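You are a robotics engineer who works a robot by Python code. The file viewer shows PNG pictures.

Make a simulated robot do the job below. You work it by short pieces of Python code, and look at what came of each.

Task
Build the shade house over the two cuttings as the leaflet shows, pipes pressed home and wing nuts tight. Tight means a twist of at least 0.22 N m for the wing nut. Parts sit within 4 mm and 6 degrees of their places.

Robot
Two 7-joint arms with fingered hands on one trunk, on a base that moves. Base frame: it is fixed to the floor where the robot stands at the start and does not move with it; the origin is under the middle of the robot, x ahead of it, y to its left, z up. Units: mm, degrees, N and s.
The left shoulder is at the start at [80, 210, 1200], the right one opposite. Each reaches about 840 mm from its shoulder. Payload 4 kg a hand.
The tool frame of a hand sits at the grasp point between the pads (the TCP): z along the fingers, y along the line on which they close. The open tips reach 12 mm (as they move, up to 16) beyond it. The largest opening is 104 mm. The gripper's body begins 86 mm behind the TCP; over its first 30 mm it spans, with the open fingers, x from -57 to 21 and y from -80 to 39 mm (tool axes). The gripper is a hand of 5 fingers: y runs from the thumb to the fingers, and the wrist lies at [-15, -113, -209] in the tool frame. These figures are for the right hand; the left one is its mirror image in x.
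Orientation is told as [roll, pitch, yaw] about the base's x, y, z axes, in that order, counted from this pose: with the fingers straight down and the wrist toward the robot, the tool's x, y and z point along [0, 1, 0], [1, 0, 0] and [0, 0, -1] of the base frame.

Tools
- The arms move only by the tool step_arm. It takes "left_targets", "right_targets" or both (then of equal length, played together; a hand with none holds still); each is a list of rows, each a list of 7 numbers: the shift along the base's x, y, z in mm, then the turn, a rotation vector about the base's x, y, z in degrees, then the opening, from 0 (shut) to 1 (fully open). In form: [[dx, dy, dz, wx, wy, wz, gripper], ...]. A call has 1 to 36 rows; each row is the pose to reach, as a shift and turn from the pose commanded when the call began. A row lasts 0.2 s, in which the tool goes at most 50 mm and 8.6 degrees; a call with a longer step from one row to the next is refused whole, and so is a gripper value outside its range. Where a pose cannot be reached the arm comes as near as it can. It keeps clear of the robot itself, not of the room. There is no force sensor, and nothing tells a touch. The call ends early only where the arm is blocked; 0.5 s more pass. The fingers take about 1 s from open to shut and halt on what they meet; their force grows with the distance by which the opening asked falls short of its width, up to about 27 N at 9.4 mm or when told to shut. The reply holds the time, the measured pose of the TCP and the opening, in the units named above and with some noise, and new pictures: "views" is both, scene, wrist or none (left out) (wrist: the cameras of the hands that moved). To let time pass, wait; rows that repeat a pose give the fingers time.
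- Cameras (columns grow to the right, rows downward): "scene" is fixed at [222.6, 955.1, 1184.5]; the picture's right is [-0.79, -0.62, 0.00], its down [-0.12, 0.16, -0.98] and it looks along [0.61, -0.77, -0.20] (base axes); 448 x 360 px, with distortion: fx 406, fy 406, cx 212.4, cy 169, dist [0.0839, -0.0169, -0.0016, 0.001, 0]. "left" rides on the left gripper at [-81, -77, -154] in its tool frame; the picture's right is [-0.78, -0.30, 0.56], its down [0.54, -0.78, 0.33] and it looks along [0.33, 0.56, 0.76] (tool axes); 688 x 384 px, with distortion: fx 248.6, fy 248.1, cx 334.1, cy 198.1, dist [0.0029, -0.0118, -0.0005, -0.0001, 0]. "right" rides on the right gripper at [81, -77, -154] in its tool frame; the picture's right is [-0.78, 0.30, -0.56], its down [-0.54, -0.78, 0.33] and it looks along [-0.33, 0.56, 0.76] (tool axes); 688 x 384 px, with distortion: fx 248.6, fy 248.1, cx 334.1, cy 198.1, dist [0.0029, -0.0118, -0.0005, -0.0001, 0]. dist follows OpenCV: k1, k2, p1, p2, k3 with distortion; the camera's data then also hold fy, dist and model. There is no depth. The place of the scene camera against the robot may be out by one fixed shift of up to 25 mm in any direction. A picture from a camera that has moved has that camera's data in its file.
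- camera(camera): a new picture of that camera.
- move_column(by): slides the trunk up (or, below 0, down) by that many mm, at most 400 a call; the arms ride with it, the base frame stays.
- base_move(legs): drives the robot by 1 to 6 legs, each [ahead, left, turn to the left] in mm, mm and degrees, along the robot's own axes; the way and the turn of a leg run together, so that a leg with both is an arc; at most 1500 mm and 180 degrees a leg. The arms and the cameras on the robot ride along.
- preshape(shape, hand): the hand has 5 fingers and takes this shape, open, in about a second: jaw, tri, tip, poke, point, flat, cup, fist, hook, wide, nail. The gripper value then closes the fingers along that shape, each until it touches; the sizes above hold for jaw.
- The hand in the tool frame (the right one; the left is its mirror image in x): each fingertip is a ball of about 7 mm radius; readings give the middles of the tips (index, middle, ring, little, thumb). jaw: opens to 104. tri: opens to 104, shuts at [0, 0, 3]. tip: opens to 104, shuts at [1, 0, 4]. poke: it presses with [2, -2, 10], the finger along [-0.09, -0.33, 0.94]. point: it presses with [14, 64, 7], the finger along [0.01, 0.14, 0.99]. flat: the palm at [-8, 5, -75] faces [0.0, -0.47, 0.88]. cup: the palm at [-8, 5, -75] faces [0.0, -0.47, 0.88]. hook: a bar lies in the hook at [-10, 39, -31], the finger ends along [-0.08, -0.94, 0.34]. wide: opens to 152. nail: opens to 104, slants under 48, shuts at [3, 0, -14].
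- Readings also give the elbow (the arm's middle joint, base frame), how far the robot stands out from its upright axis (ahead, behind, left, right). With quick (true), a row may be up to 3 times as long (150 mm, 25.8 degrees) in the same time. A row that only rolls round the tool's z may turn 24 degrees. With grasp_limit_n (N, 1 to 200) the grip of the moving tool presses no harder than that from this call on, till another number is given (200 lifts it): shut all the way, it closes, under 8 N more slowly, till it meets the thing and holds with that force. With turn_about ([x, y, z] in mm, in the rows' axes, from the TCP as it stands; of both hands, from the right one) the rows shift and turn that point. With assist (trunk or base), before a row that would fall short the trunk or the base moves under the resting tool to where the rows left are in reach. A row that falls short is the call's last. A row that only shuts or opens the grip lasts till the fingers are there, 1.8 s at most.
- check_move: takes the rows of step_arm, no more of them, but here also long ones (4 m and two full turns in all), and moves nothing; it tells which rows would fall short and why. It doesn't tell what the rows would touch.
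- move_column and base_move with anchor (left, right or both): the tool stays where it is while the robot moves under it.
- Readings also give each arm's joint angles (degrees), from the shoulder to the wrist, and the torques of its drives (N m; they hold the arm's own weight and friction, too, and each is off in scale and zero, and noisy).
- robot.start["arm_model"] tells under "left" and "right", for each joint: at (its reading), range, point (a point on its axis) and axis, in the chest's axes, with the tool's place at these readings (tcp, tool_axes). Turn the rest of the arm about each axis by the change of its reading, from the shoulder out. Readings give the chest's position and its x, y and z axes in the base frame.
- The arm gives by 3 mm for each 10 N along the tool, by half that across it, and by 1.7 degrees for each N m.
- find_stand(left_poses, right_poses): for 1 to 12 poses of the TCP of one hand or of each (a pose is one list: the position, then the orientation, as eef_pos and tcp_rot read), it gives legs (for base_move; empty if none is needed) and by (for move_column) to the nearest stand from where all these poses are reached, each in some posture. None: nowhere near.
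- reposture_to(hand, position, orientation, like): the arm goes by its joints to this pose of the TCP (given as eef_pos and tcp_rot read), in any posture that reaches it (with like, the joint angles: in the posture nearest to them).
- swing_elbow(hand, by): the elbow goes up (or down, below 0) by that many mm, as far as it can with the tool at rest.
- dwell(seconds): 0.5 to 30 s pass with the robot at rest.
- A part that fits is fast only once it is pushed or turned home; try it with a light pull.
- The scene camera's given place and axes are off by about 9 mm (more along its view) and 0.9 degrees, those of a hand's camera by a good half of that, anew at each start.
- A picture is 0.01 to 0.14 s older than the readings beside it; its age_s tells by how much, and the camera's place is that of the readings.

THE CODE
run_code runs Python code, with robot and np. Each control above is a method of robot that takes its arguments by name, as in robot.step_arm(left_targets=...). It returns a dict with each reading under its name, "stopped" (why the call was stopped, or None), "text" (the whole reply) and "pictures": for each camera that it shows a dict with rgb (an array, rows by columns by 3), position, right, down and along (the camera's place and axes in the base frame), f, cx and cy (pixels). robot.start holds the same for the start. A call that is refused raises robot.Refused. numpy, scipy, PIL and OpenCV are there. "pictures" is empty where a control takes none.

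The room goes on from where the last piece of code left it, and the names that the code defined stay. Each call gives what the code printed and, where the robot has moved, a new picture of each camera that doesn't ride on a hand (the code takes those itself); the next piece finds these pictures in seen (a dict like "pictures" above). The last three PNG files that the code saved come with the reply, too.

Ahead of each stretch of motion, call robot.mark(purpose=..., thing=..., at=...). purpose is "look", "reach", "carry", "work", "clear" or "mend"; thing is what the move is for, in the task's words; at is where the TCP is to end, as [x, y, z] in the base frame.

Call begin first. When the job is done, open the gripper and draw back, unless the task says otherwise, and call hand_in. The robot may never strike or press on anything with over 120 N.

Request:
begin()

```text
The code runs in /workdir/runs/start0.
time: 0.0
left_eef_pos: [402.5, 285.8, 1180.1]
left_tcp_rot: [0.0, 0.1, -0.1]
left_opening: 103.6
left_shape: jaw
left_fingertips: [[-6.0, 57.3, 3.3], [10.8, 58.9, 4.3], [28.2, 59.5, -0.2], [42.6, 57.1, -18.8], [-0.2, -59.4, 2.1]]
left_joint angles: [62.8, 86.4, -35.3, 113.7, 79.3, -115.3, 37.9]
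left_joint torques: [0.16, 10.14, 3.01, -1.57, -0.49, 0.7, 0.03]
left_elbow: [206.7, 481.2, 1163.0]
right_eef_pos: [481.1, -109.9, 1142.3]
right_tcp_rot: [0.0, 0.1, 0.0]
right_opening: 103.7
right_shape: jaw
right_fingertips: [[5.6, 58.6, 2.7], [-10.6, 59.0, 4.8], [-28.4, 58.7, 0.2], [-43.2, 57.2, -18.8], [-0.3, -59.0, 2.2]]
right_joint angles: [-47.3, 74.2, 35.3, 105.1, -55.0, -115.4, -26.6]
right_joint torques: [0.08, 10.96, -2.8, 0.67, 0.34, 0.77, 0.06]
right_elbow: [266.7, 8.7, 1103.8]
trunk travel left (down, up): [-575.0, 265.0]
robot x, y, heading: [0.5, -1.8, -0.3]
stands out: [557.0, 270.0, 558.0, 300.0]
chest position: [3.5, 1.9, 1199.7]
chest axes: [[1.0, 0.0, -0.0024], [0.0, 1.0, -0.0014], [0.0024, 0.0014, 1.0]]
at 0 s; pictures: scene
```

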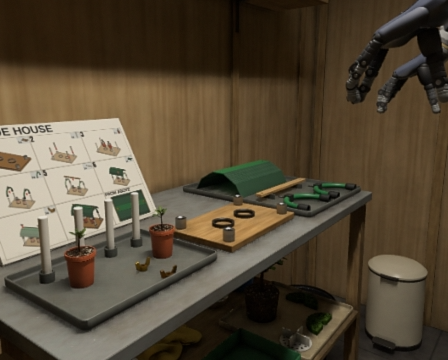

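```python
from PIL import Image
import cv2, json
print(robot.start.keys())
print(robot.start['arm_model'])
pics={}
for c in ['scene','left','right']:
    r=robot.camera(camera=c)
    p=r['pictures'][c]
    pics[c]=p
    print(c,{k:v for k,v in p.items() if k!='rgb'})
    im=Image.fromarray(p['rgb'])
    s=3 if c=='scene' else 2
    im.resize((im.width*s,im.height*s),Image.LANCZOS).save(f'{c}0.png')
```

```text
dict_keys(['stopped', 'text', 'time', 'left_eef_pos', 'left_tcp_rot', 'left_opening', 'left_shape', 'left_fingertips', 'left_joint angles', 'left_joint torques', 'left_elbow', 'right_eef_pos', 'right_tcp_rot', 'right_opening', 'right_shape', 'right_fingertips', 'right_joint angles', 'right_joint torques', 'right_elbow', 'trunk travel left (down, up)', 'robot x, y, heading', 'stands out', 'chest position', 'chest axes', 'pictures', 'arm_model'])
{'left': {'at': [62.8, 86.43, -35.33, 113.67, 79.27, -115.34, 37.94], 'range': [[-107.0, 107.0], [-66.0, 124.0], [-147.0, 147.0], [2.0, 147.0], [-164.0, 164.0], [-115.0, 115.0], [-172.0, 172.0]], 'point': [[77.0, 208.2, 70.6], [77.2, 208.3, 0.6], [118.2, 288.2, -4.8], [203.4, 479.1, -33.7], [220.2, 411.0, 34.8], [282.9, 297.2, 192.0], [325.3, 297.3, 136.4]], 'axis': [[-0.0024, -0.0014, 1.0], [0.8894, -0.4572, 0.0015], [-0.4564, -0.8877, 0.06], [0.7105, -0.4042, -0.576], [-0.3074, 0.558, -0.7708], [-0.4897, -0.7873, -0.3747], [-0.6059, -0.0018, 0.7956]], 'slides': [False, False, False, False, False, False, False], 'tcp': [397.5, 282.7, -16.6], 'tool_axes': [[0.0007, 1.0, 0.0028], [1.0, -0.0007, 0.0051], [0.0051, 0.0028, -1.0]]}, 'right': {'at': [-47.28, 74.17, 35.34, 105.08, -55.04, -115.38, -26.6], 'range': [[-107.0, 107.0], [-66.0, 124.0], [-147.0, 147.0], [2.0, 147.0], [-164.0, 164.0], [-115.0, 115.0], [-172.0, 172.0]], 'point':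 [[77.0, -211.8, 70.0], [77.2, -211.7, 0.0], [136.0, -148.0, -24.3], [261.7, 5.1, -96.8], [283.0, -46.3, -16.1], [361.4, -129.2, 153.1], [403.7, -129.1, 97.3]], 'axis': [[0.0024, 0.0014, -1.0], [0.7347, -0.6784, 0.0008], [0.6533, 0.7072, -0.2702], [0.4937, -0.6685, -0.5562], [0.3843, -0.406, 0.8291], [-0.3565, -0.8937, -0.2724], [0.6047, 0.0016, -0.7965]], 'slides': [False, False, False, False, False, False, False], 'tcp': [475.6, -113.8, -55.7], 'tool_axes': [[-0.0001, 1.0, 0.0019], [1.0, 0.0001, 0.0036], [0.0036, 0.0019, -1.0]]}}
scene {'position': array([ 222.6,  955.1, 1184.5]), 'right': array([-0.7861, -0.6181,  0.    ]), 'down': array([-0.124 ,  0.1577, -0.9797]), 'along': array([ 0.6055, -0.7701, -0.2006]), 'f': 406.0, 'cx': 212.4, 'cy': 169.0, 'fy': 406.0, 'dist': array([ 0.0839, -0.0169, -0.0016,  0.001 ,  0.    ]), 'model': 'radial', 'age_s': 0.114}
left {'position': array([ 326.1,  205. , 1334. ]), 'right': array([-0.2968, -0.7758, -0.5568]), 'down': array([-0.7757,  0.5359, -0.3332]), 'along': array([ 0.5569,  0.3331, -0.7608]), 'f': 248.6, 'cx': 334.1, 'cy': 198.1, 'fy': 248.1, 'dist': array([ 0.0029, -0.0118, -0.0005, -0.0001,  0.    ]), 'model': 'radial', 'age_s': 0.095}
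right {'position': array([ 404.2,  -29.5, 1295.4]), 'right': array([ 0.295 , -0.7764,  0.5569]), 'down': array([-0.7777, -0.5338, -0.3322]), 'along': array([ 0.5552, -0.3351, -0.7613]), 'f': 248.6, 'cx': 334.1, 'cy': 198.1, 'fy': 248.1, 'dist': array([ 0.0029, -0.0118, -0.0005, -0.0001,  0.    ]), 'model': 'radial', 'age_s': 0.106}
at 0 s; pictures: scene0.png, left0.png, right0.png
```

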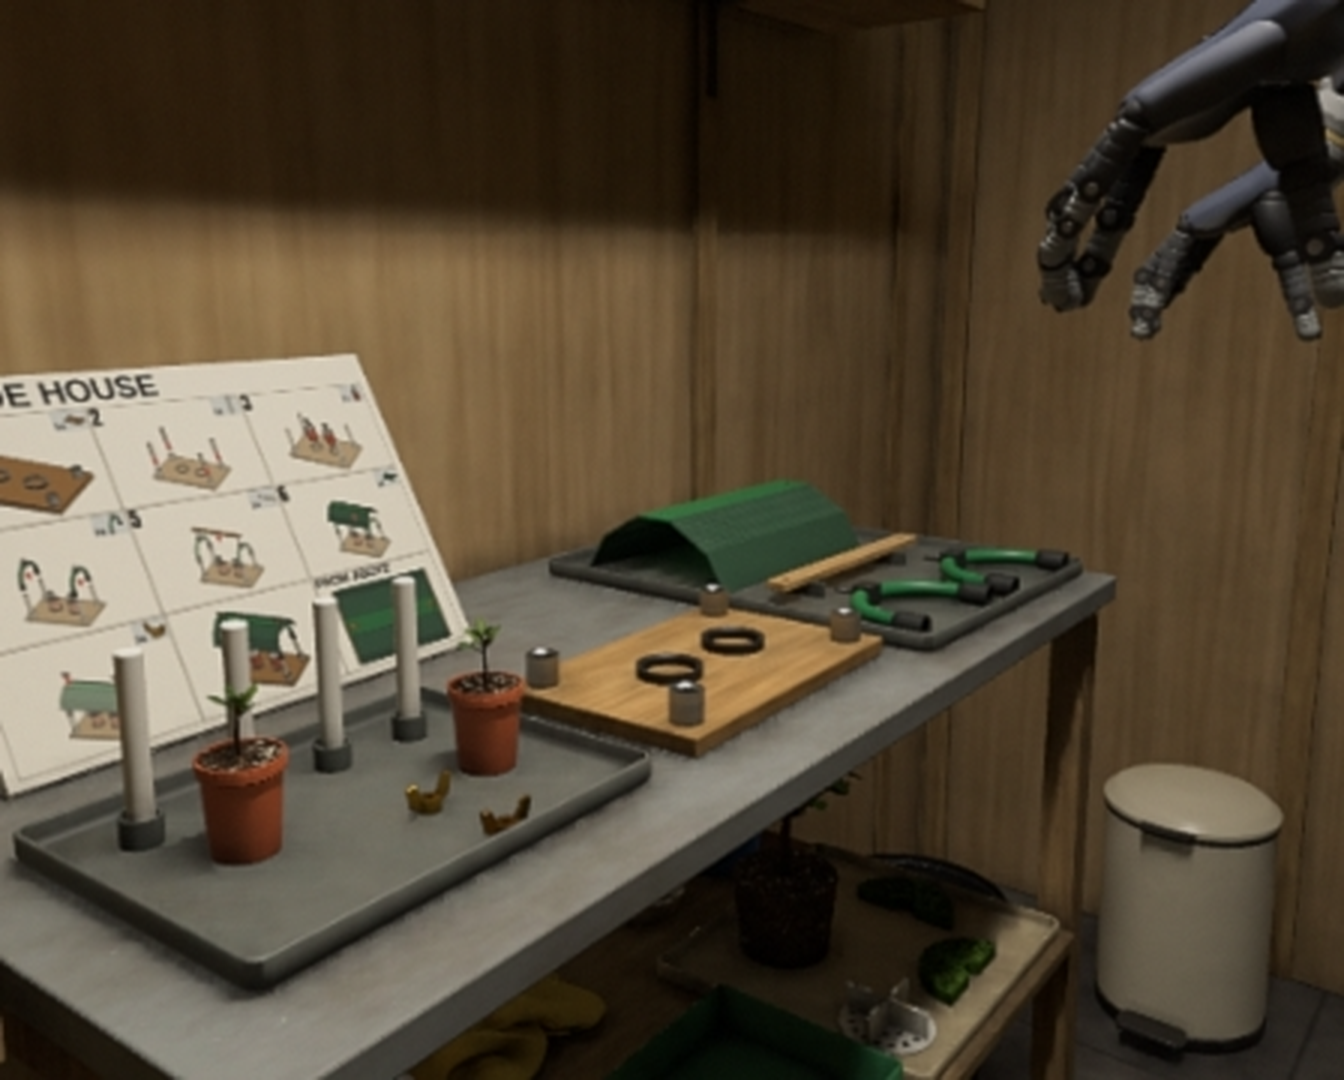

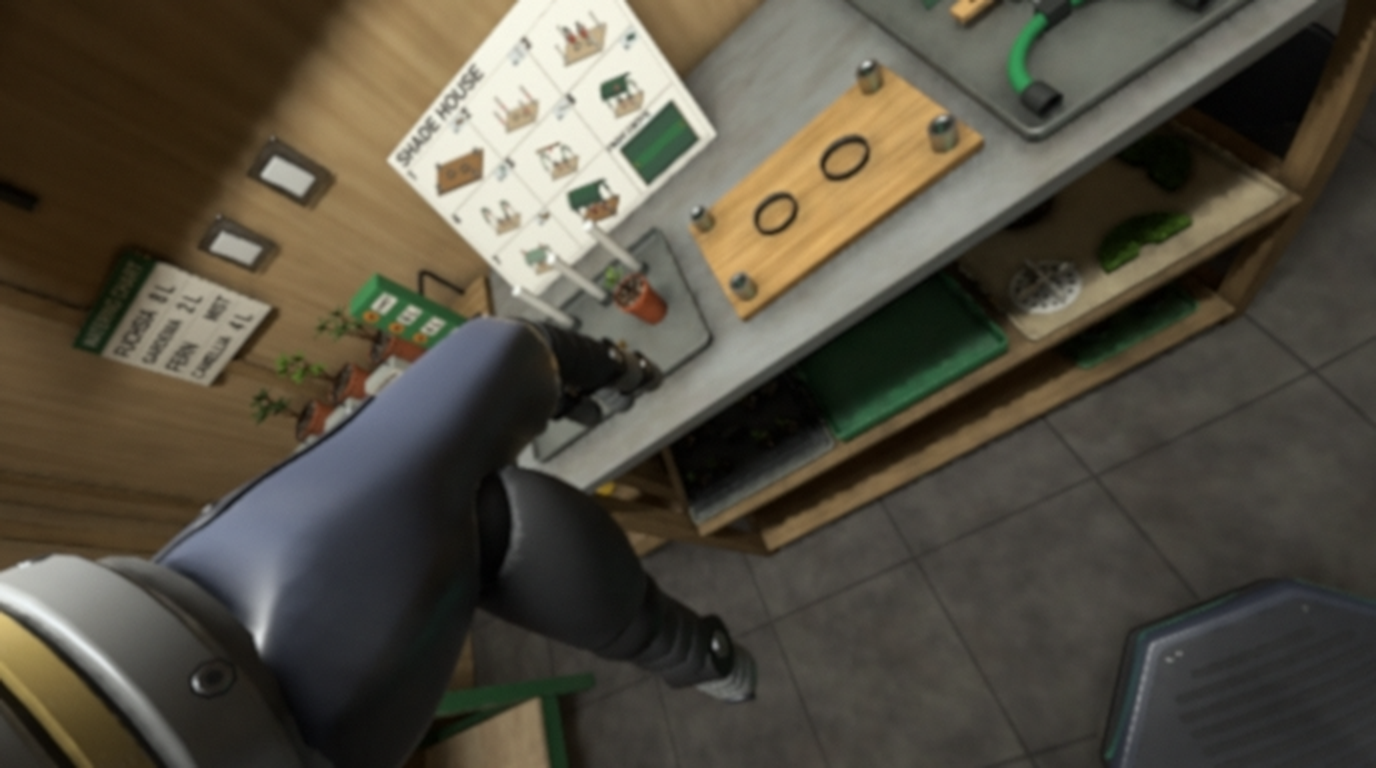

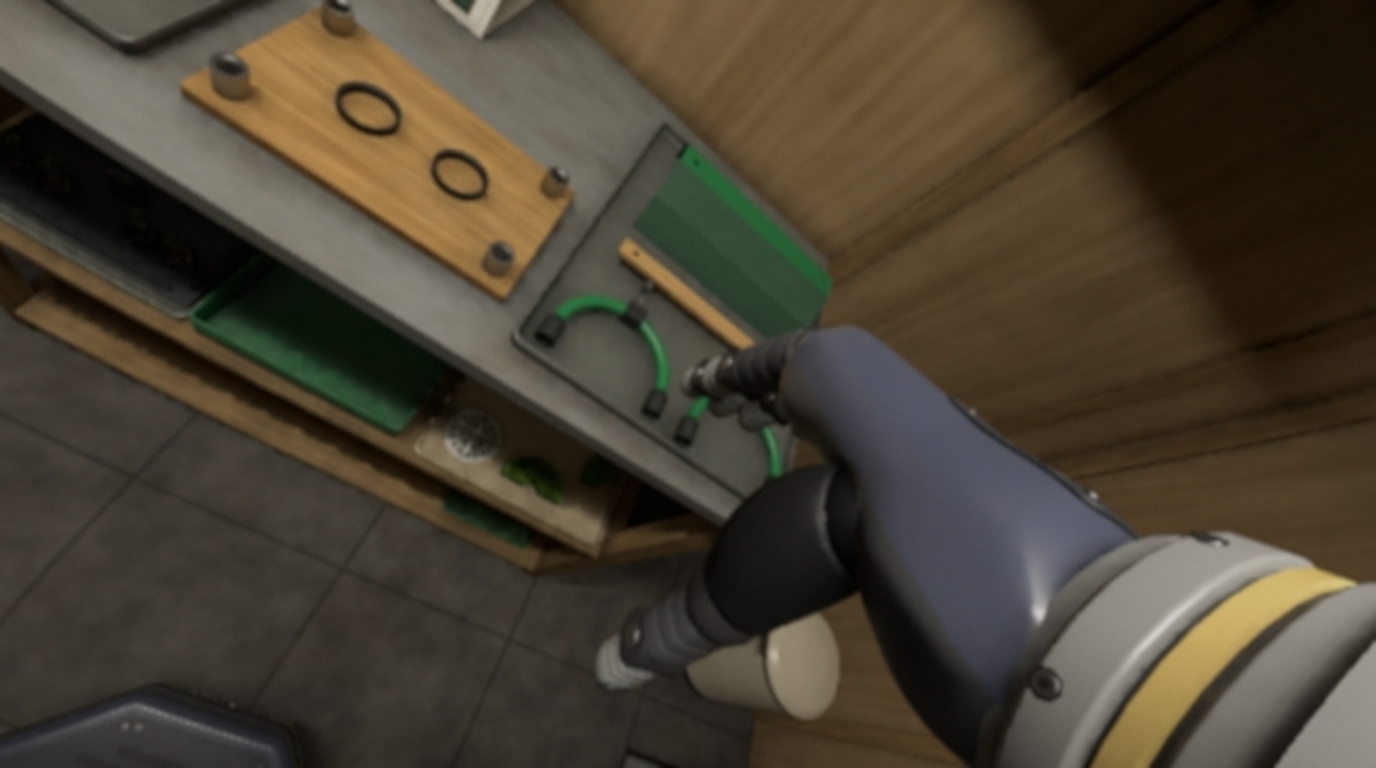

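```python
from scipy.spatial.transform import Rotation as Rot
def grab(c,n=6):
    acc=None
    for i in range(n):
        p=robot.camera(camera=c)['pictures'][c]
        acc=p['rgb'].astype(float) if acc is None else acc+p['rgb']
    p=dict(p); p['avg']=acc/n
    return p
def crop(p,x0,y0,x1,y1,s,name,grid=False,gam=1.0):
    a=p['avg'] if 'avg' in p else p['rgb'].astype(float)
    a=(255*(a/255)**gam)
    x0=max(0,int(x0));y0=max(0,int(y0));x1=min(a.shape[1],int(x1));y1=min(a.shape[0],int(y1))
    b=cv2.resize(a[y0:y1,x0:x1].astype(np.float32),None,fx=s,fy=s,interpolation=cv2.INTER_CUBIC)
    b=np.clip(b,0,255).astype(np.uint8).copy()
    if grid:
        st=grid if grid is not True else 10
        for x in range((x0//st+1)*st,x1,st):
            X=int((x-x0+0.5)*s); cv2.line(b,(X,0),(X,8),(255,255,0),1); cv2.putText(b,str(x),(X-12,20),0,0.4,(255,255,0),1)
        for y in range((y0//st+1)*st,y1,st):
            Y=int((y-y0+0.5)*s); cv2.line(b,(0,Y),(8,Y),(255,255,0),1); cv2.putText(b,str(y),(10,Y+4),0,0.4,(255,255,0),1)
        for x in range((x0//st+1)*st,x1,st):
            for y in range((y0//st+1)*st,y1,st):
                cv2.circle(b,(int((x-x0+0.5)*s),int((y-y0+0.5)*s)),1,(0,255,255),-1)
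    if name: Image.fromarray(b).save(name)
    return b
S0=grab('scene',12); L0=grab('left',12); R0=grab('right',12)
crop(S0,0,110,170,280,7,'a.png')
crop(L0,185,0,370,160,7,'b.png')
crop(S0,170,140,380,260,6,'c.png',gam=0.7)
```

```text
at 0 s; pictures: a.png, b.png, c.png
```

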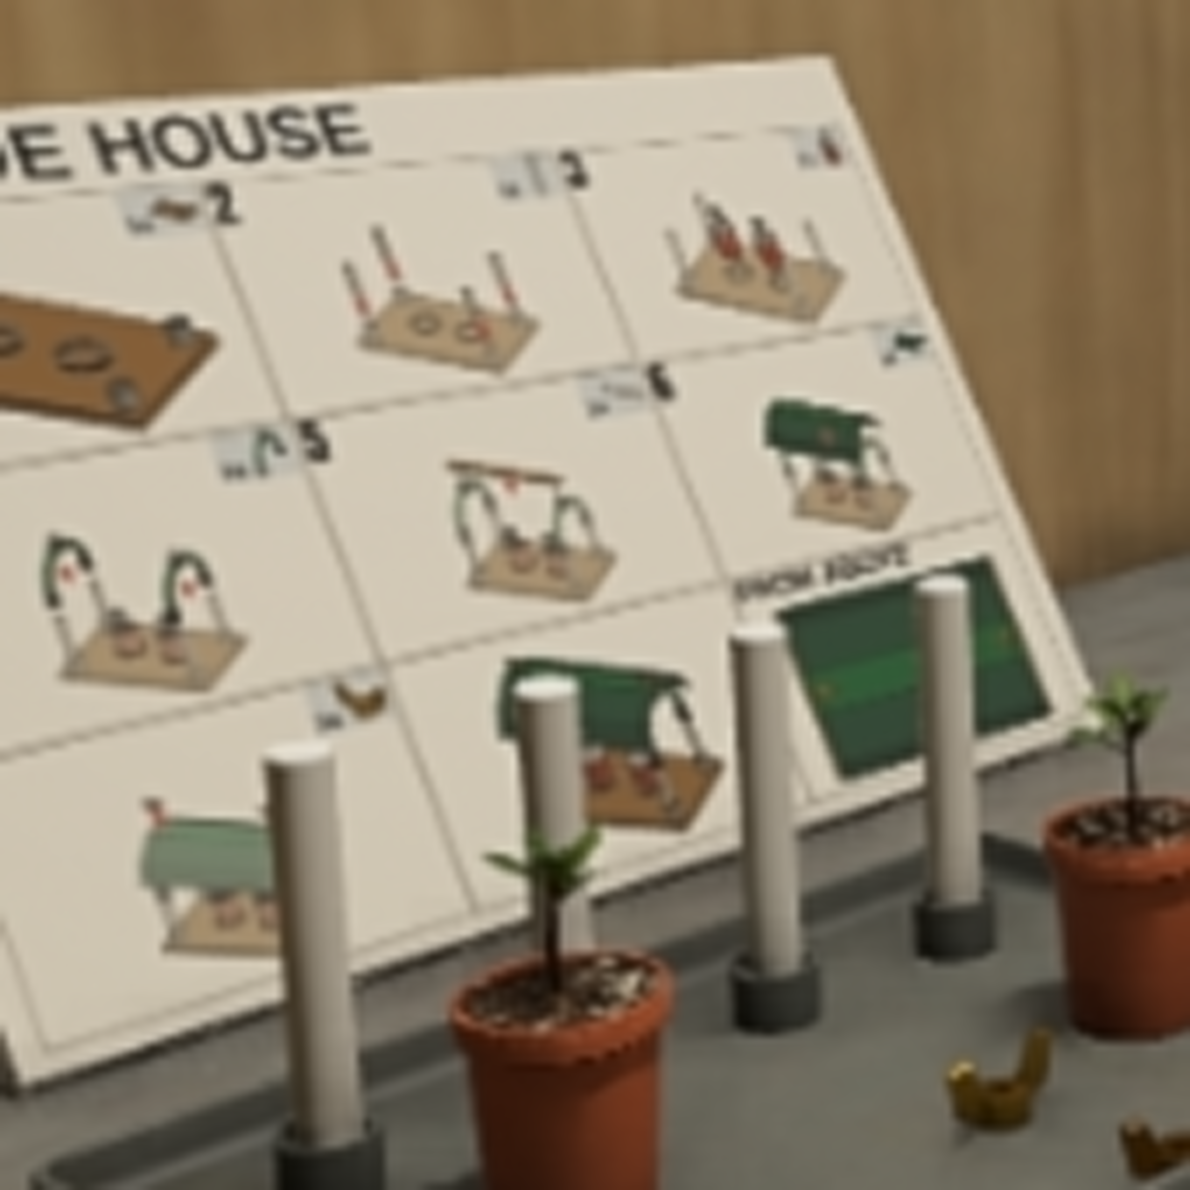

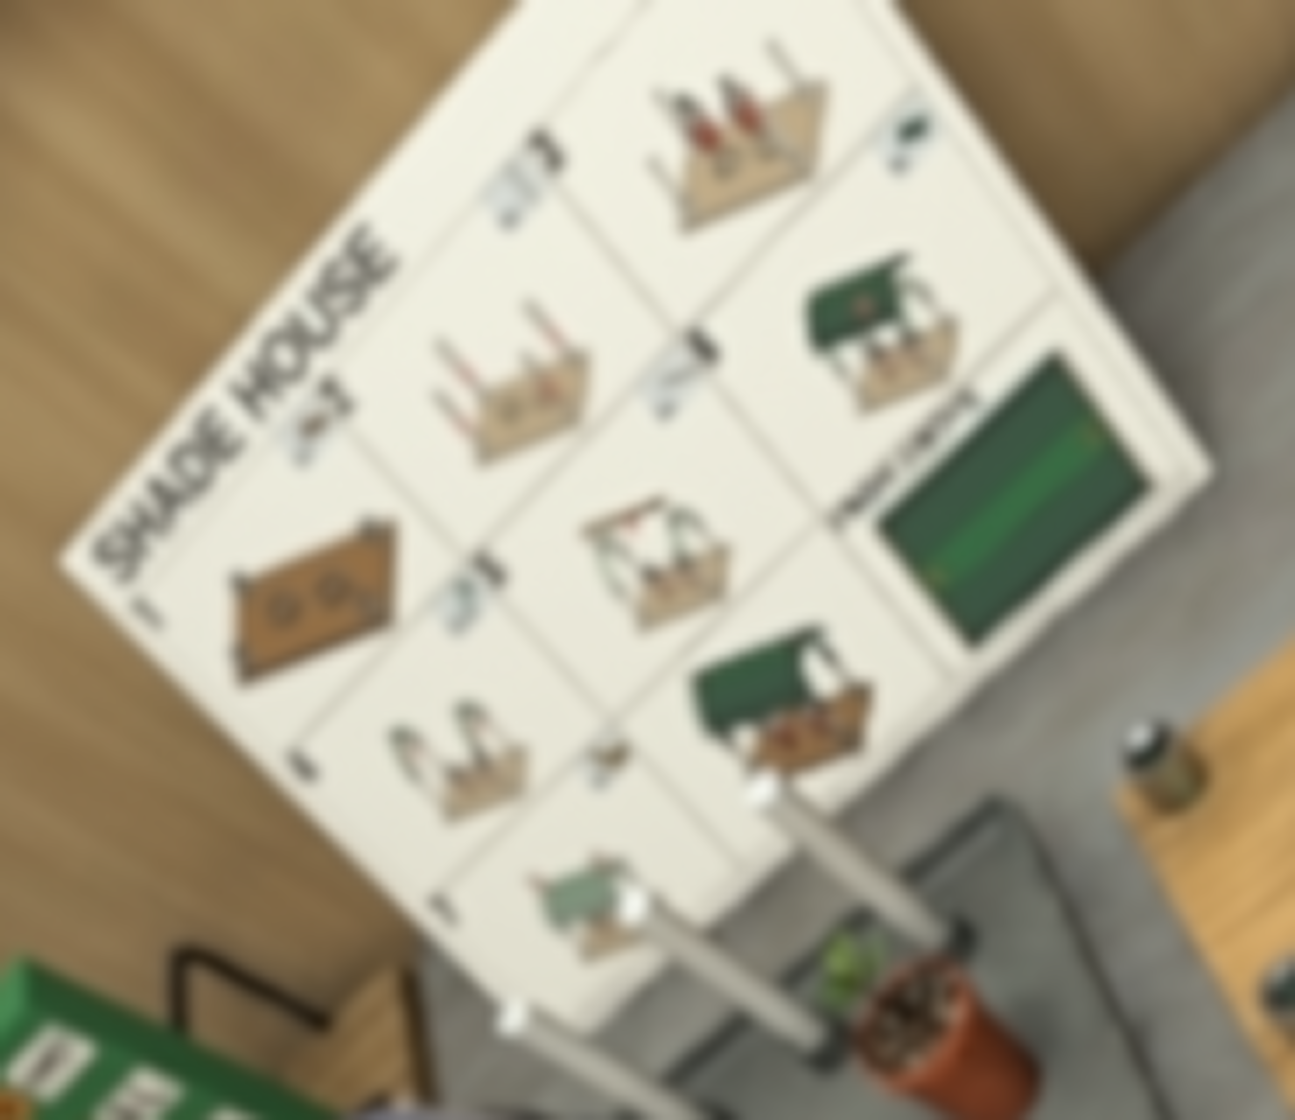

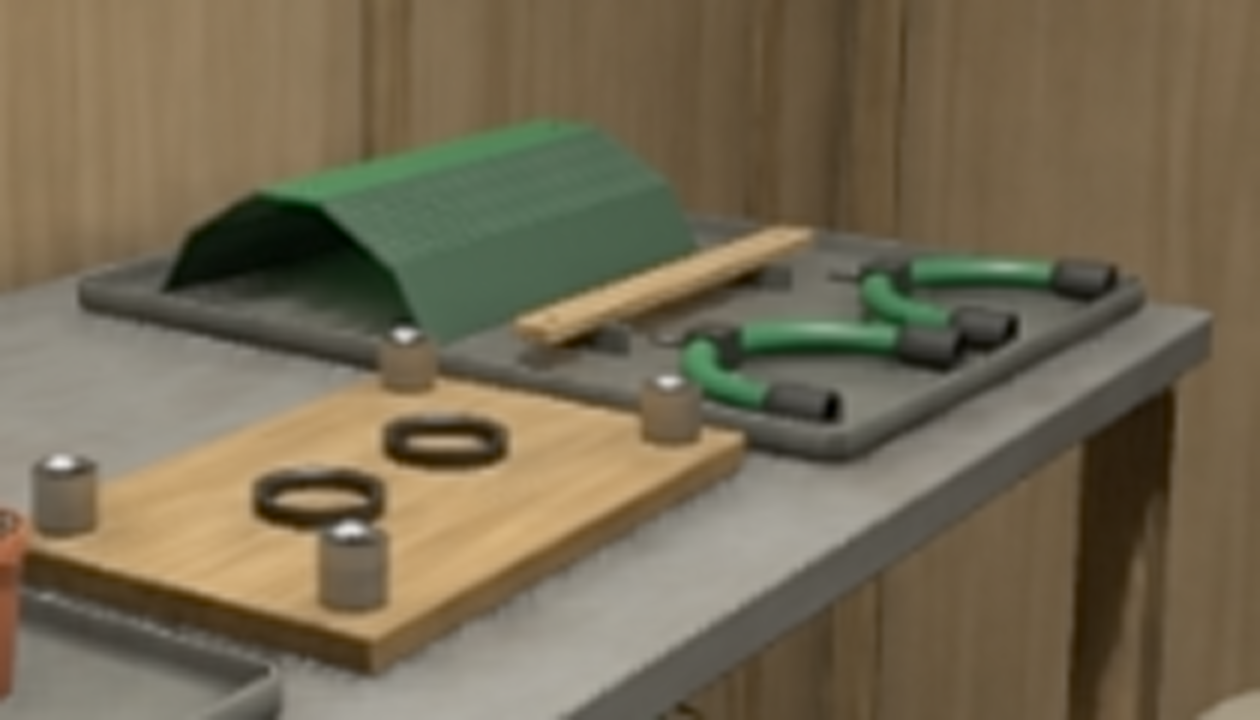

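```python
def Kmat(p): return np.array([[p['f'],0,p['cx']],[0,p['fy'],p['cy']],[0,0,1.]])
def Rcam(p):
    M=np.array([p['right'],p['down'],p['along']]).T
    U,_,V=np.linalg.svd(M); return U@V
def ray(p,uv):
    n=cv2.undistortPoints(np.array([[uv]],float),Kmat(p),np.array(p['dist'],float))[0,0]
    d=Rcam(p)@np.array([n[0],n[1],1.]); return np.array(p['position'],float),d/np.linalg.norm(d)
def onz(p,uv,z):
    o,d=ray(p,uv); return o+d*(z-o[2])/d[2]
def proj(p,X):
    X=np.atleast_2d(np.array(X,float)); Xc=(X-p['position'])@Rcam(p)
    uv,_=cv2.projectPoints(Xc,np.zeros(3),np.zeros(3),Kmat(p),np.array(p['dist'],float))
    return uv[:,0,:].squeeze()
def tri(*obs):
    A=np.zeros((3,3));b=np.zeros(3);rs=[]
    for p,uv in obs:
        o,d=ray(p,uv);P=np.eye(3)-np.outer(d,d);A+=P;b+=P@o;rs.append((o,P))
    X=np.linalg.solve(A,b)
    return X.round(1),[round(float(np.linalg.norm(P@(X-o))),1) for o,P in rs]
np.set_printoptions(suppress=True,precision=1,linewidth=160)
crop(S0,160,180,310,260,8,'a.png',grid=10,gam=0.7)
crop(L0,330,10,510,170,7,'b.png',grid=10,gam=0.8)
crop(R0,80,0,300,160,6,'c.png',grid=10,gam=0.7)
```

```text
at 0 s; pictures: a.png, b.png, c.png
```

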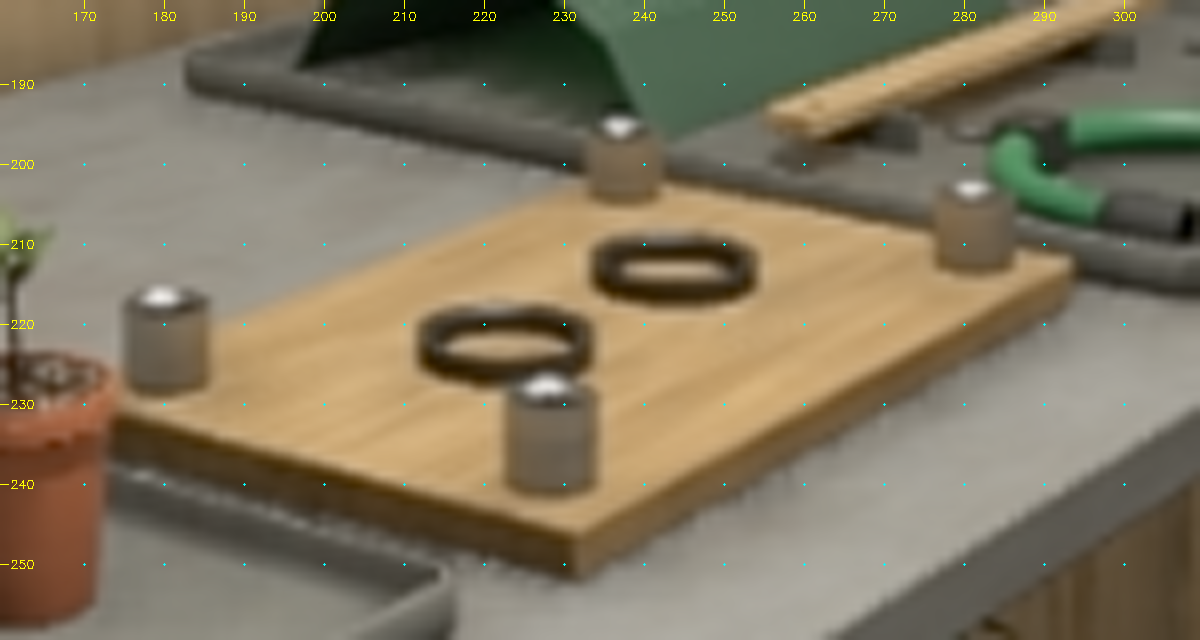

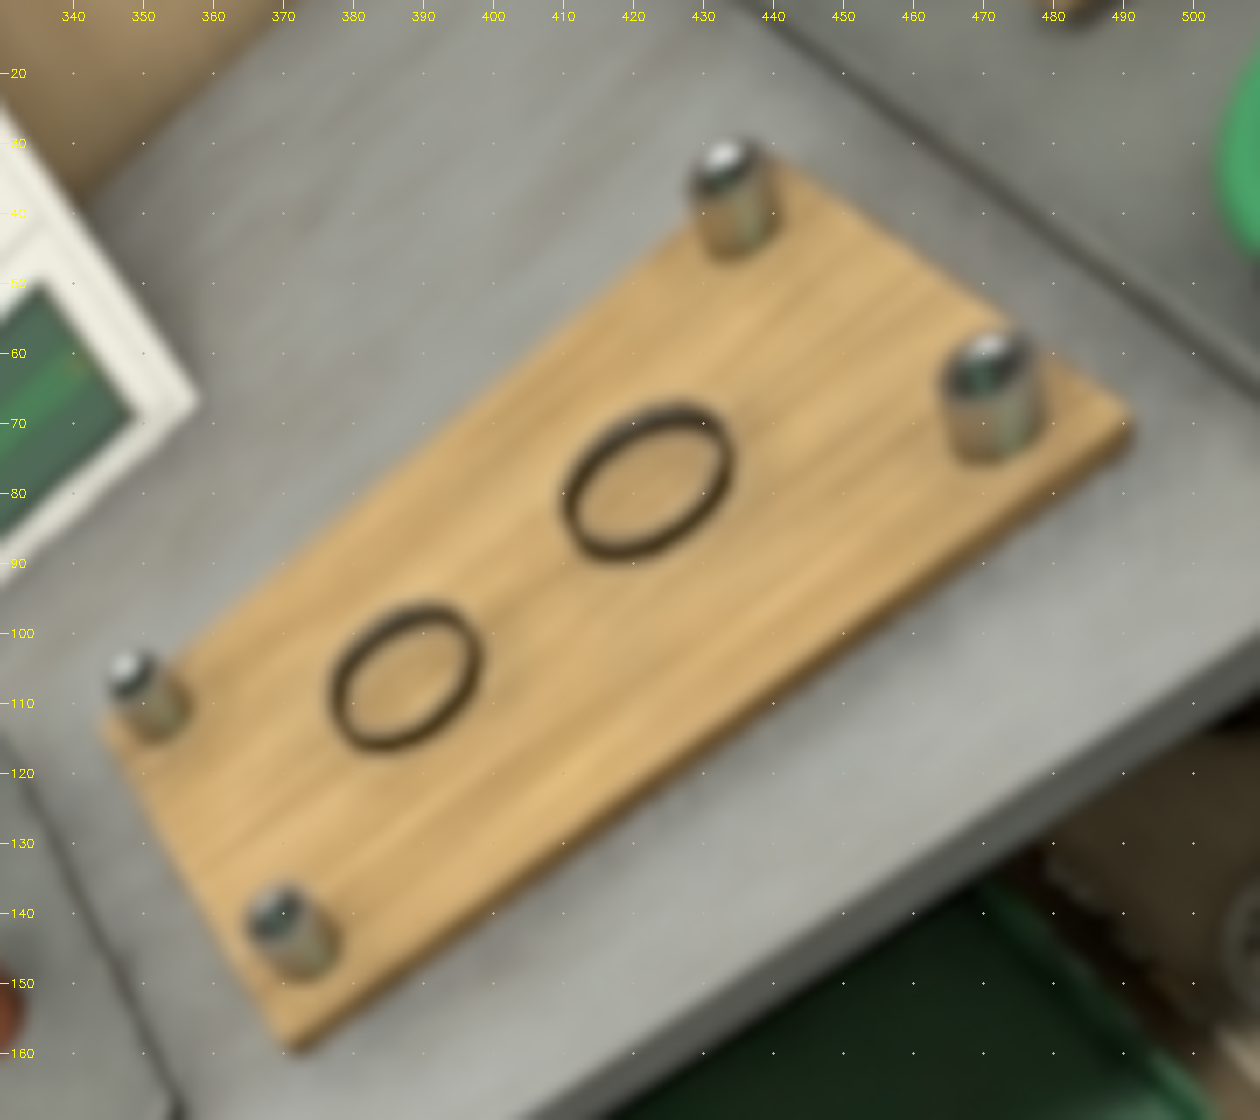

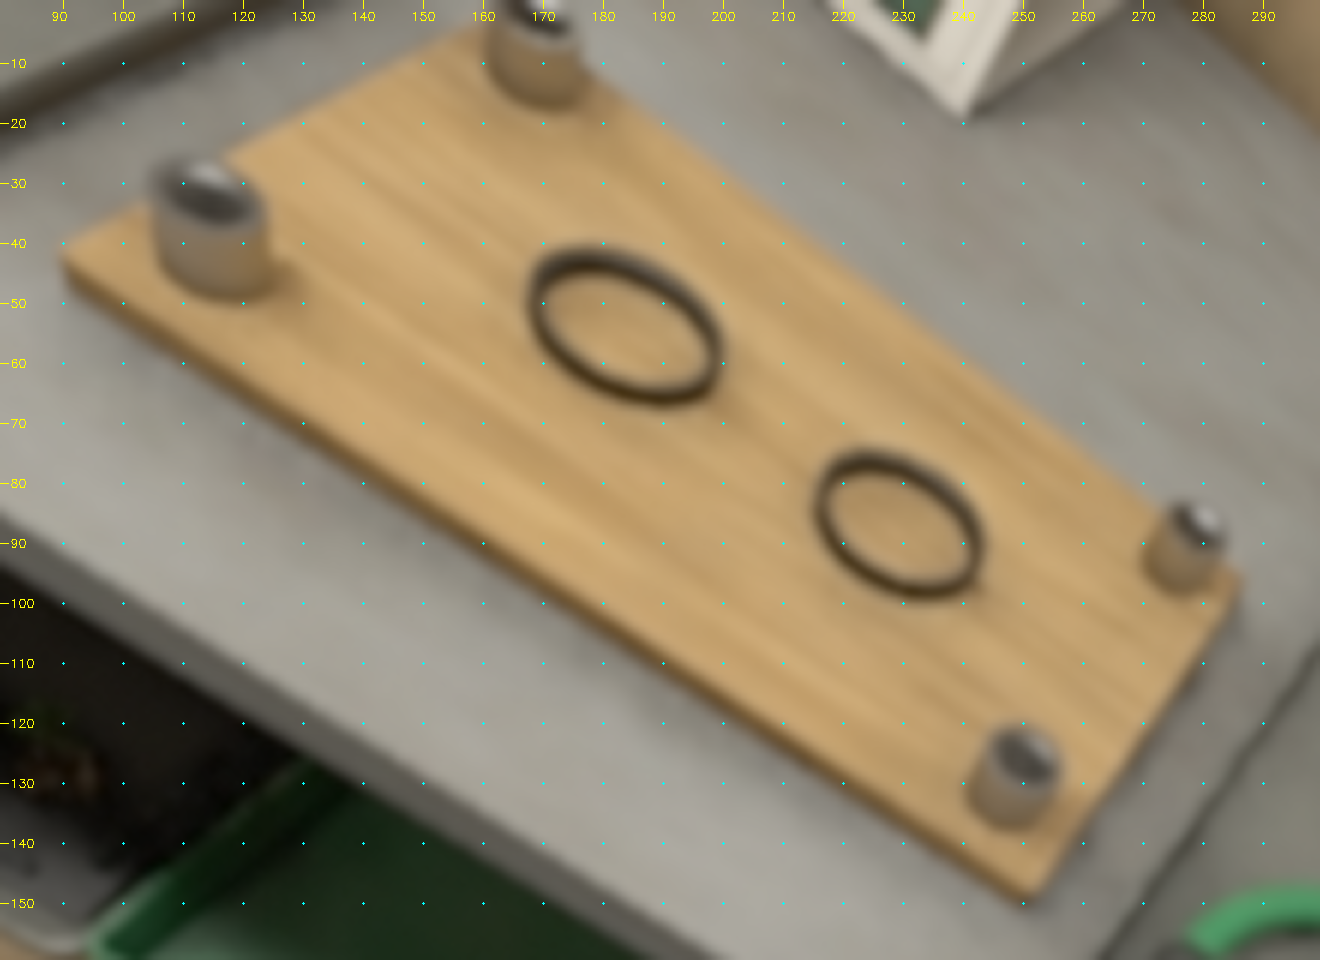

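```python
pts={'ring1':((222.7,222.4),(387.5,106.3),(183.8,54)),
'ring2':((243.7,213),(422.2,78.5),(229.3,87)),
'cFL':((232,246.5),(371.5,157.5),(89.5,42)),
'cFR':((293.8,212.3),(491.5,69),(251.5,148)),
'sFL':((228.2,228),(369.7,140.5),(114,31.5)),
'sFR':((281.2,203.3),(470.5,62),(250,125.5)),
'sBL':((180.2,216.7),(348.6,106),None),
'sBR':((237.3,195.3),(433.3,34),(279.5,86.5))}
for k,(s,l,r) in pts.items():
    o=[(S0,s),(L0,l)]+([(R0,r)] if r else [])
    print(k,tri(*o), tri(*o[1:]) if r else '', tri(*o[:2]))
crop(S0,0,185,220,335,6,'a.png',grid=10,gam=0.8)
crop(L0,245,100,365,235,8,'b.png',grid=10,gam=0.8)
crop(R0,245,50,425,260,6,'c.png',grid=10,gam=0.6)
```

```text
ring1 (array([803.3, 184.6, 858.8]), [9.2, 8.6, 1.1]) (array([803.9, 184.9, 864.6]), [4.0, 4.0]) (array([804.3, 183.5, 857.7]), [8.9, 8.9])
ring2 (array([805.4,  87.7, 858.6]), [9.2, 8.9, 1.9]) (array([801.9,  88.3, 868.7]), [4.1, 4.1]) (array([807.9,  84.8, 856.4]), [8.9, 8.9])
cFL (array([705.9, 282.6, 852. ]), [9.6, 7.9, 2.2]) (array([706. , 281.4, 859.7]), [3.0, 3.0]) (array([706.6, 281.1, 850.1]), [8.7, 8.7])
cFR (array([712.3, -16.5, 852.2]), [8.8, 7.6, 2.6]) (array([708.4, -14. , 864.6]), [2.7, 2.7]) (array([714.5, -20.8, 849.2]), [7.9, 7.9])
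sFL (array([730.8, 260.8, 880.3]), [7.7, 6.2, 1.6]) (array([735.2, 262.4, 881. ]), [2.3, 2.3]) (array([729.9, 261. , 880. ]), [7.0, 7.0])
sFR (array([737. ,   9. , 879.2]), [8.6, 8.1, 2.3]) (array([732.4,  10.9, 891.1]), [3.4, 3.4]) (array([739.8,   4.7, 876.4]), [8.1, 8.1])
sBL (array([873.6, 262.6, 879.5]), [9.0, 9.0])  (array([873.6, 262.6, 879.5]), [9.0, 9.0])
sBR (array([879.4,  10.9, 879.2]), [9.7, 9.0, 2.3]) (array([873.2,  12.8, 890.7]), [3.9, 3.9]) (array([882.8,   6.8, 876.6]), [9.1, 9.1])
at 0 s; pictures: a.png, b.png, c.png
```

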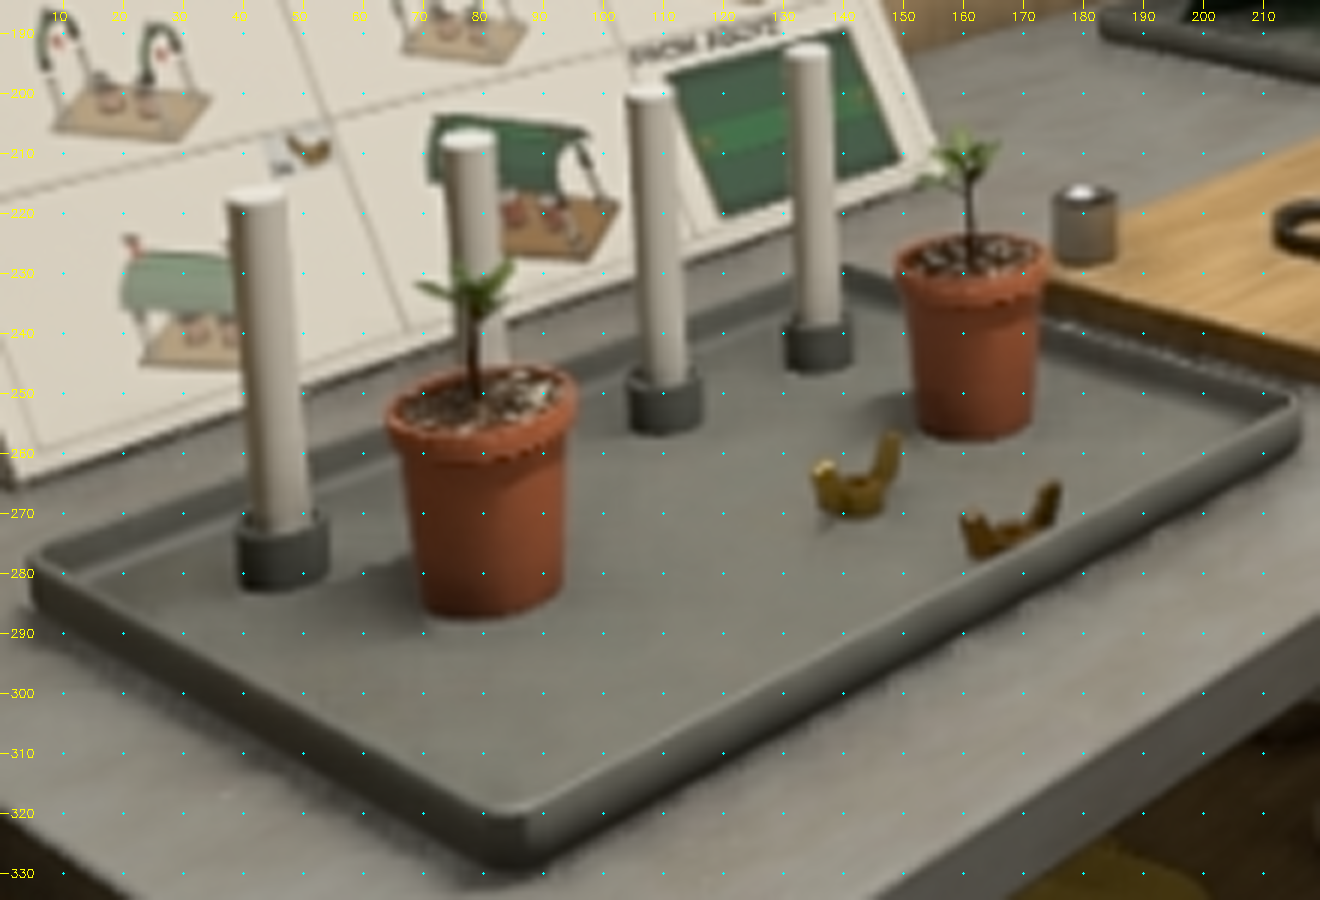

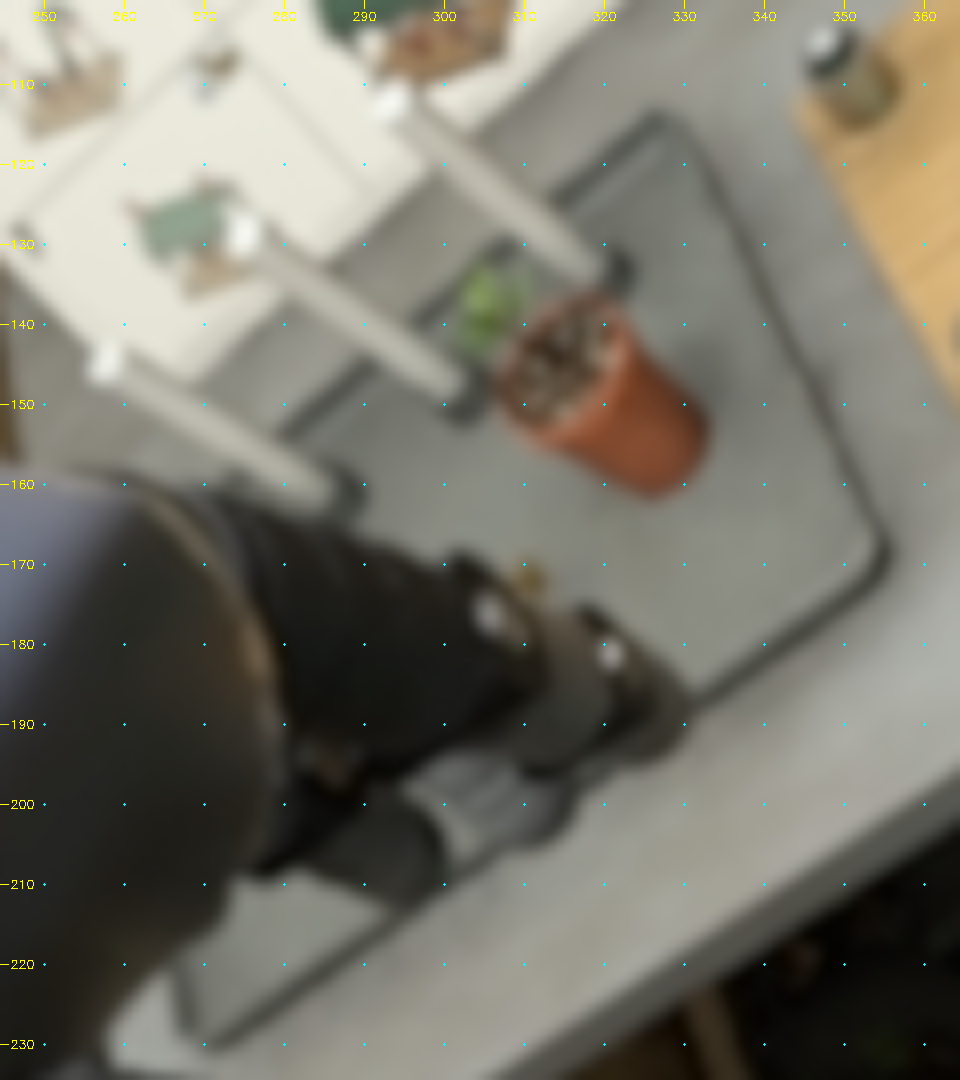

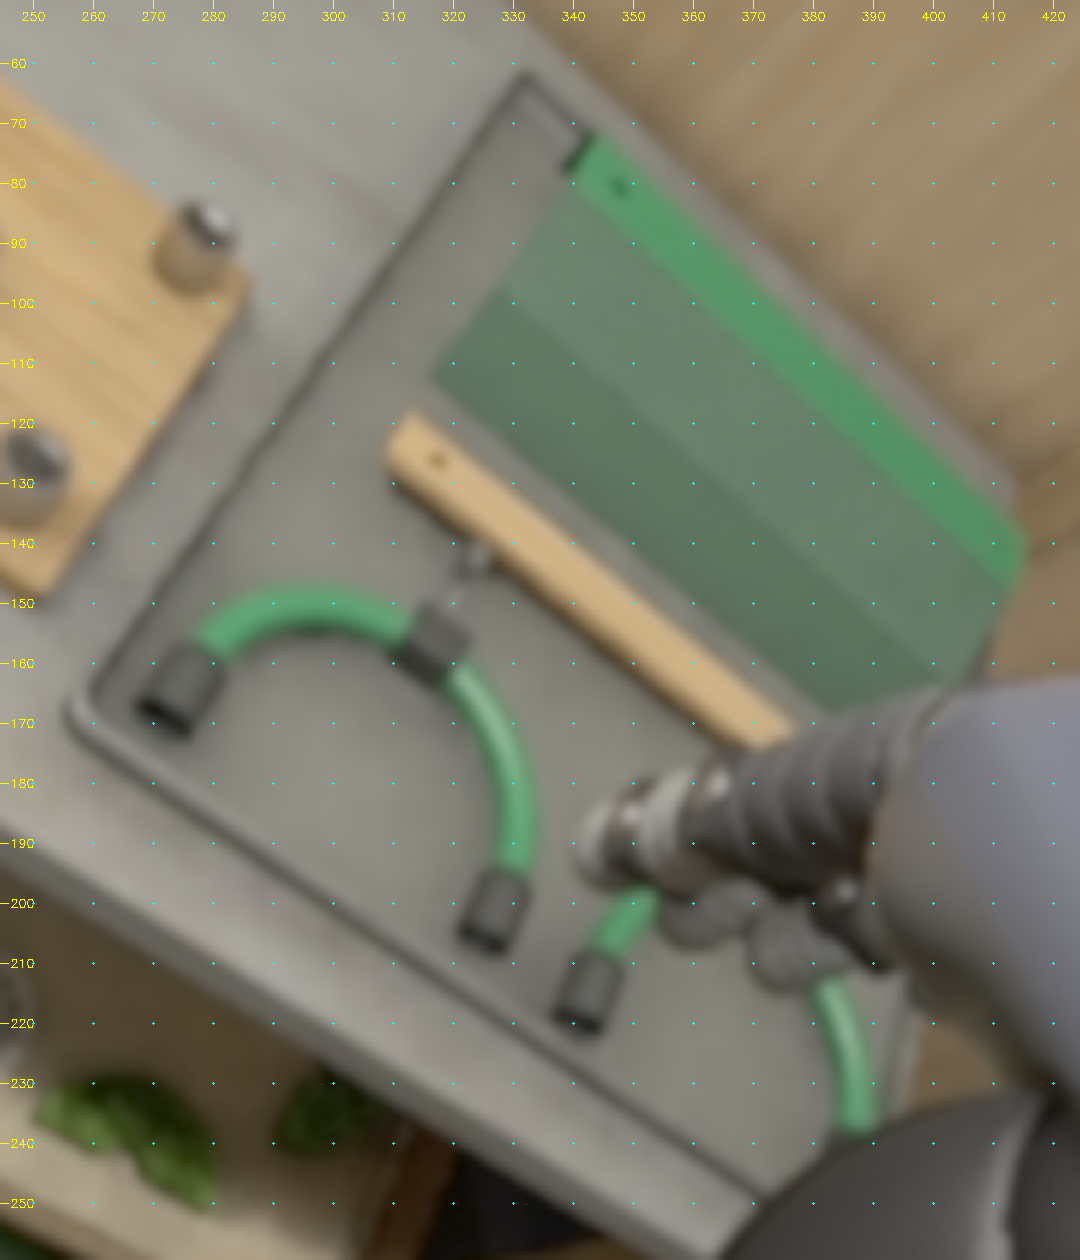

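```python
from scipy.optimize import least_squares
obs=[]
for k,(s,l,r) in pts.items():
    obs+= [(k,'S',s),(k,'L',l)]+([(k,'R',r)] if r else [])
obs+=[('p1','S',(134.2,192.7)),('p1','L',(293.4,112.4)),('p2','S',(107.8,199.7)),('p2','L',(275,128.8)),('p3','S',(77.5,207.7)),('p3','L',(257.5,145)),
('leafTR','S',(118.3,117.3)),('pot1','S',(161.3,227.3)),('pot1','L',(314.3,145.7)),
('trayFR','S',(214.5,251)),('trayFR','L',(354.5,168.5)),('trayFL','S',(85,320)),('trayFL','L',(271,229.5)),
('leafBR','L',(358,66.5)),('leafBR','R',(240.3,19)),('leafBR','S',(157.5,212)),
('bat1','S',(261.6,192.8)),('bat1','R',(317.5,126)),('roofc','S',(243,197.3)),('roofc','R',(316,112.3))]
obs=[o for o in obs if o[0]!='leafTR']
cams={'S':S0,'L':L0,'R':R0}
def adj(p,d):
    q=dict(p); R=Rot.from_rotvec(np.radians(d[3:])).as_matrix()@Rcam(p)
    q['position']=p['position']+d[:3]; q['right'],q['down'],q['along']=R.T; return q
names=sorted({o[0] for o in obs})
X0={n:tri(*[(cams[c],uv) for k,c,uv in obs if k==n])[0] for n in names}
def res(v):
    C={c:adj(cams[c],v[6*i:6*i+6]) for i,c in enumerate('SLR')}
    X={n:v[18+3*i:21+3*i] for i,n in enumerate(names)}
    r=[(proj(C[c],X[k])-uv)/0.5 for k,c,uv in obs]
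    r+=[v[:3]/13,v[3:6]/0.6,v[6:9]/3,v[9:12]/0.33,v[12:15]/3,v[15:18]/0.33]
    for g in (['sFL','sFR','sBL','sBR'],['ring1','ring2'],['cFL','cFR'],['p1','p2','p3'],['trayFR','trayFL']):
        z=np.array([X[n][2] for n in g]); r.append((z-z.mean())/0.5)
    return np.concatenate(r)
v=least_squares(res,np.concatenate([np.zeros(18)]+[X0[n] for n in names])).x
print(v[:18].reshape(3,6).round(2), np.sqrt(np.mean(res(v)**2)))
for i,n in enumerate(names): print(n,v[18+3*i:21+3*i])
Sa,La,Ra=[adj(cams[c],v[6*i:6*i+6]) for i,c in enumerate('SLR')]
zt=v[18+3*names.index('cFL')+2]-12
print('table edge',onz(Sa,(371,193),zt),onz(Sa,(110,358),zt))
for nm,uv in dict(h1=(45.8+0.8,279.5),h3=(110,254),h4=(135.8,244),pot2=(81.5,283),pot1=(162,254.5),nut1=(141.5,268.5),nut2=(167,276)).items(): print(nm,onz(Sa,uv,zt+3))
for nm,uv in dict(hoopA1=(272,169),hoopA2=(325,206),hoopAtop=(317,156),hoopB1=(341,220),trayc=(256,168),trayb=(332,62),trayr=(372,250)).items(): print(nm,onz(Ra,uv,zt+14))
print('base front',onz(La,(565,315),250),onz(La,(640,290),250),onz(La,(565,315),150),onz(Ra,(80,343),250),onz(Ra,(80,343),150))
print('basefront tri',tri((La,(567,315)),(Ra,(143,366))))
```

```text
[[ 0.1  4.9  5.6 -0.  -0.5  0.2]
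 [ 2.3 -0.1 -1.6  0.4  0.4 -0. ]
 [-2.3 -0.2  1.3  0.1 -0.3  0.1]] 0.6224869234724546
bat1 [ 874.3 -107.1  865.7]
cFL [707.2 286.1 855.5]
cFR [713.6 -12.7 855.4]
leafBR [1035.6  188.3  843.8]
p1 [898.5 387.5 965.2]
p2 [899.4 457.2 965.1]
p3 [898.2 528.6 965.2]
pot1 [812.7 392.1 905.4]
ring1 [805.2 188.1 861.7]
ring2 [807.1  91.3 861.7]
roofc [933.6 -90.  845.7]
sBL [875.5 266.8 882.8]
sBR [880.8  14.6 882.7]
sFL [733.  263.8 882.9]
sFR [738.   12.6 882.7]
trayFL [714.5 644.7 854.4]
trayFR [714.8 335.1 855.2]
table edge [ 631.9 -394.4  843.5] [628.3 667.4 843.5]
h1 [897.1 601.  846.5]
h3 [898.8 459.4 846.5]
h4 [898.1 389.3 846.5]
pot2 [833.8 571.5 846.5]
pot1 [808.8 395.4 846.5]
nut1 [792.2 467.1 846.5]
nut2 [730.  460.1 846.5]
hoopA1 [697.6 -68.4 857.5]
hoopA2 [ 693.6 -208.2  857.5]
hoopAtop [ 800.5 -141.5  857.5]
hoopB1 [ 685.8 -257.6  857.5]
trayc [678.4 -41.3 857.5]
trayb [1148.2  -54.8  857.5]
trayr [ 663.  -361.6  857.5]
base front [250.9 107.4 250. ] [240.2 -90.5 250. ] [243.8  98.4 150. ] [260.4  78.8 250. ] [246.9  89.2 150. ]
basefront tri (array([ 124.4,  -95.3, -960.9]), [90.9, 90.9])
at 0 s; pictures: none, as the robot has not moved
```

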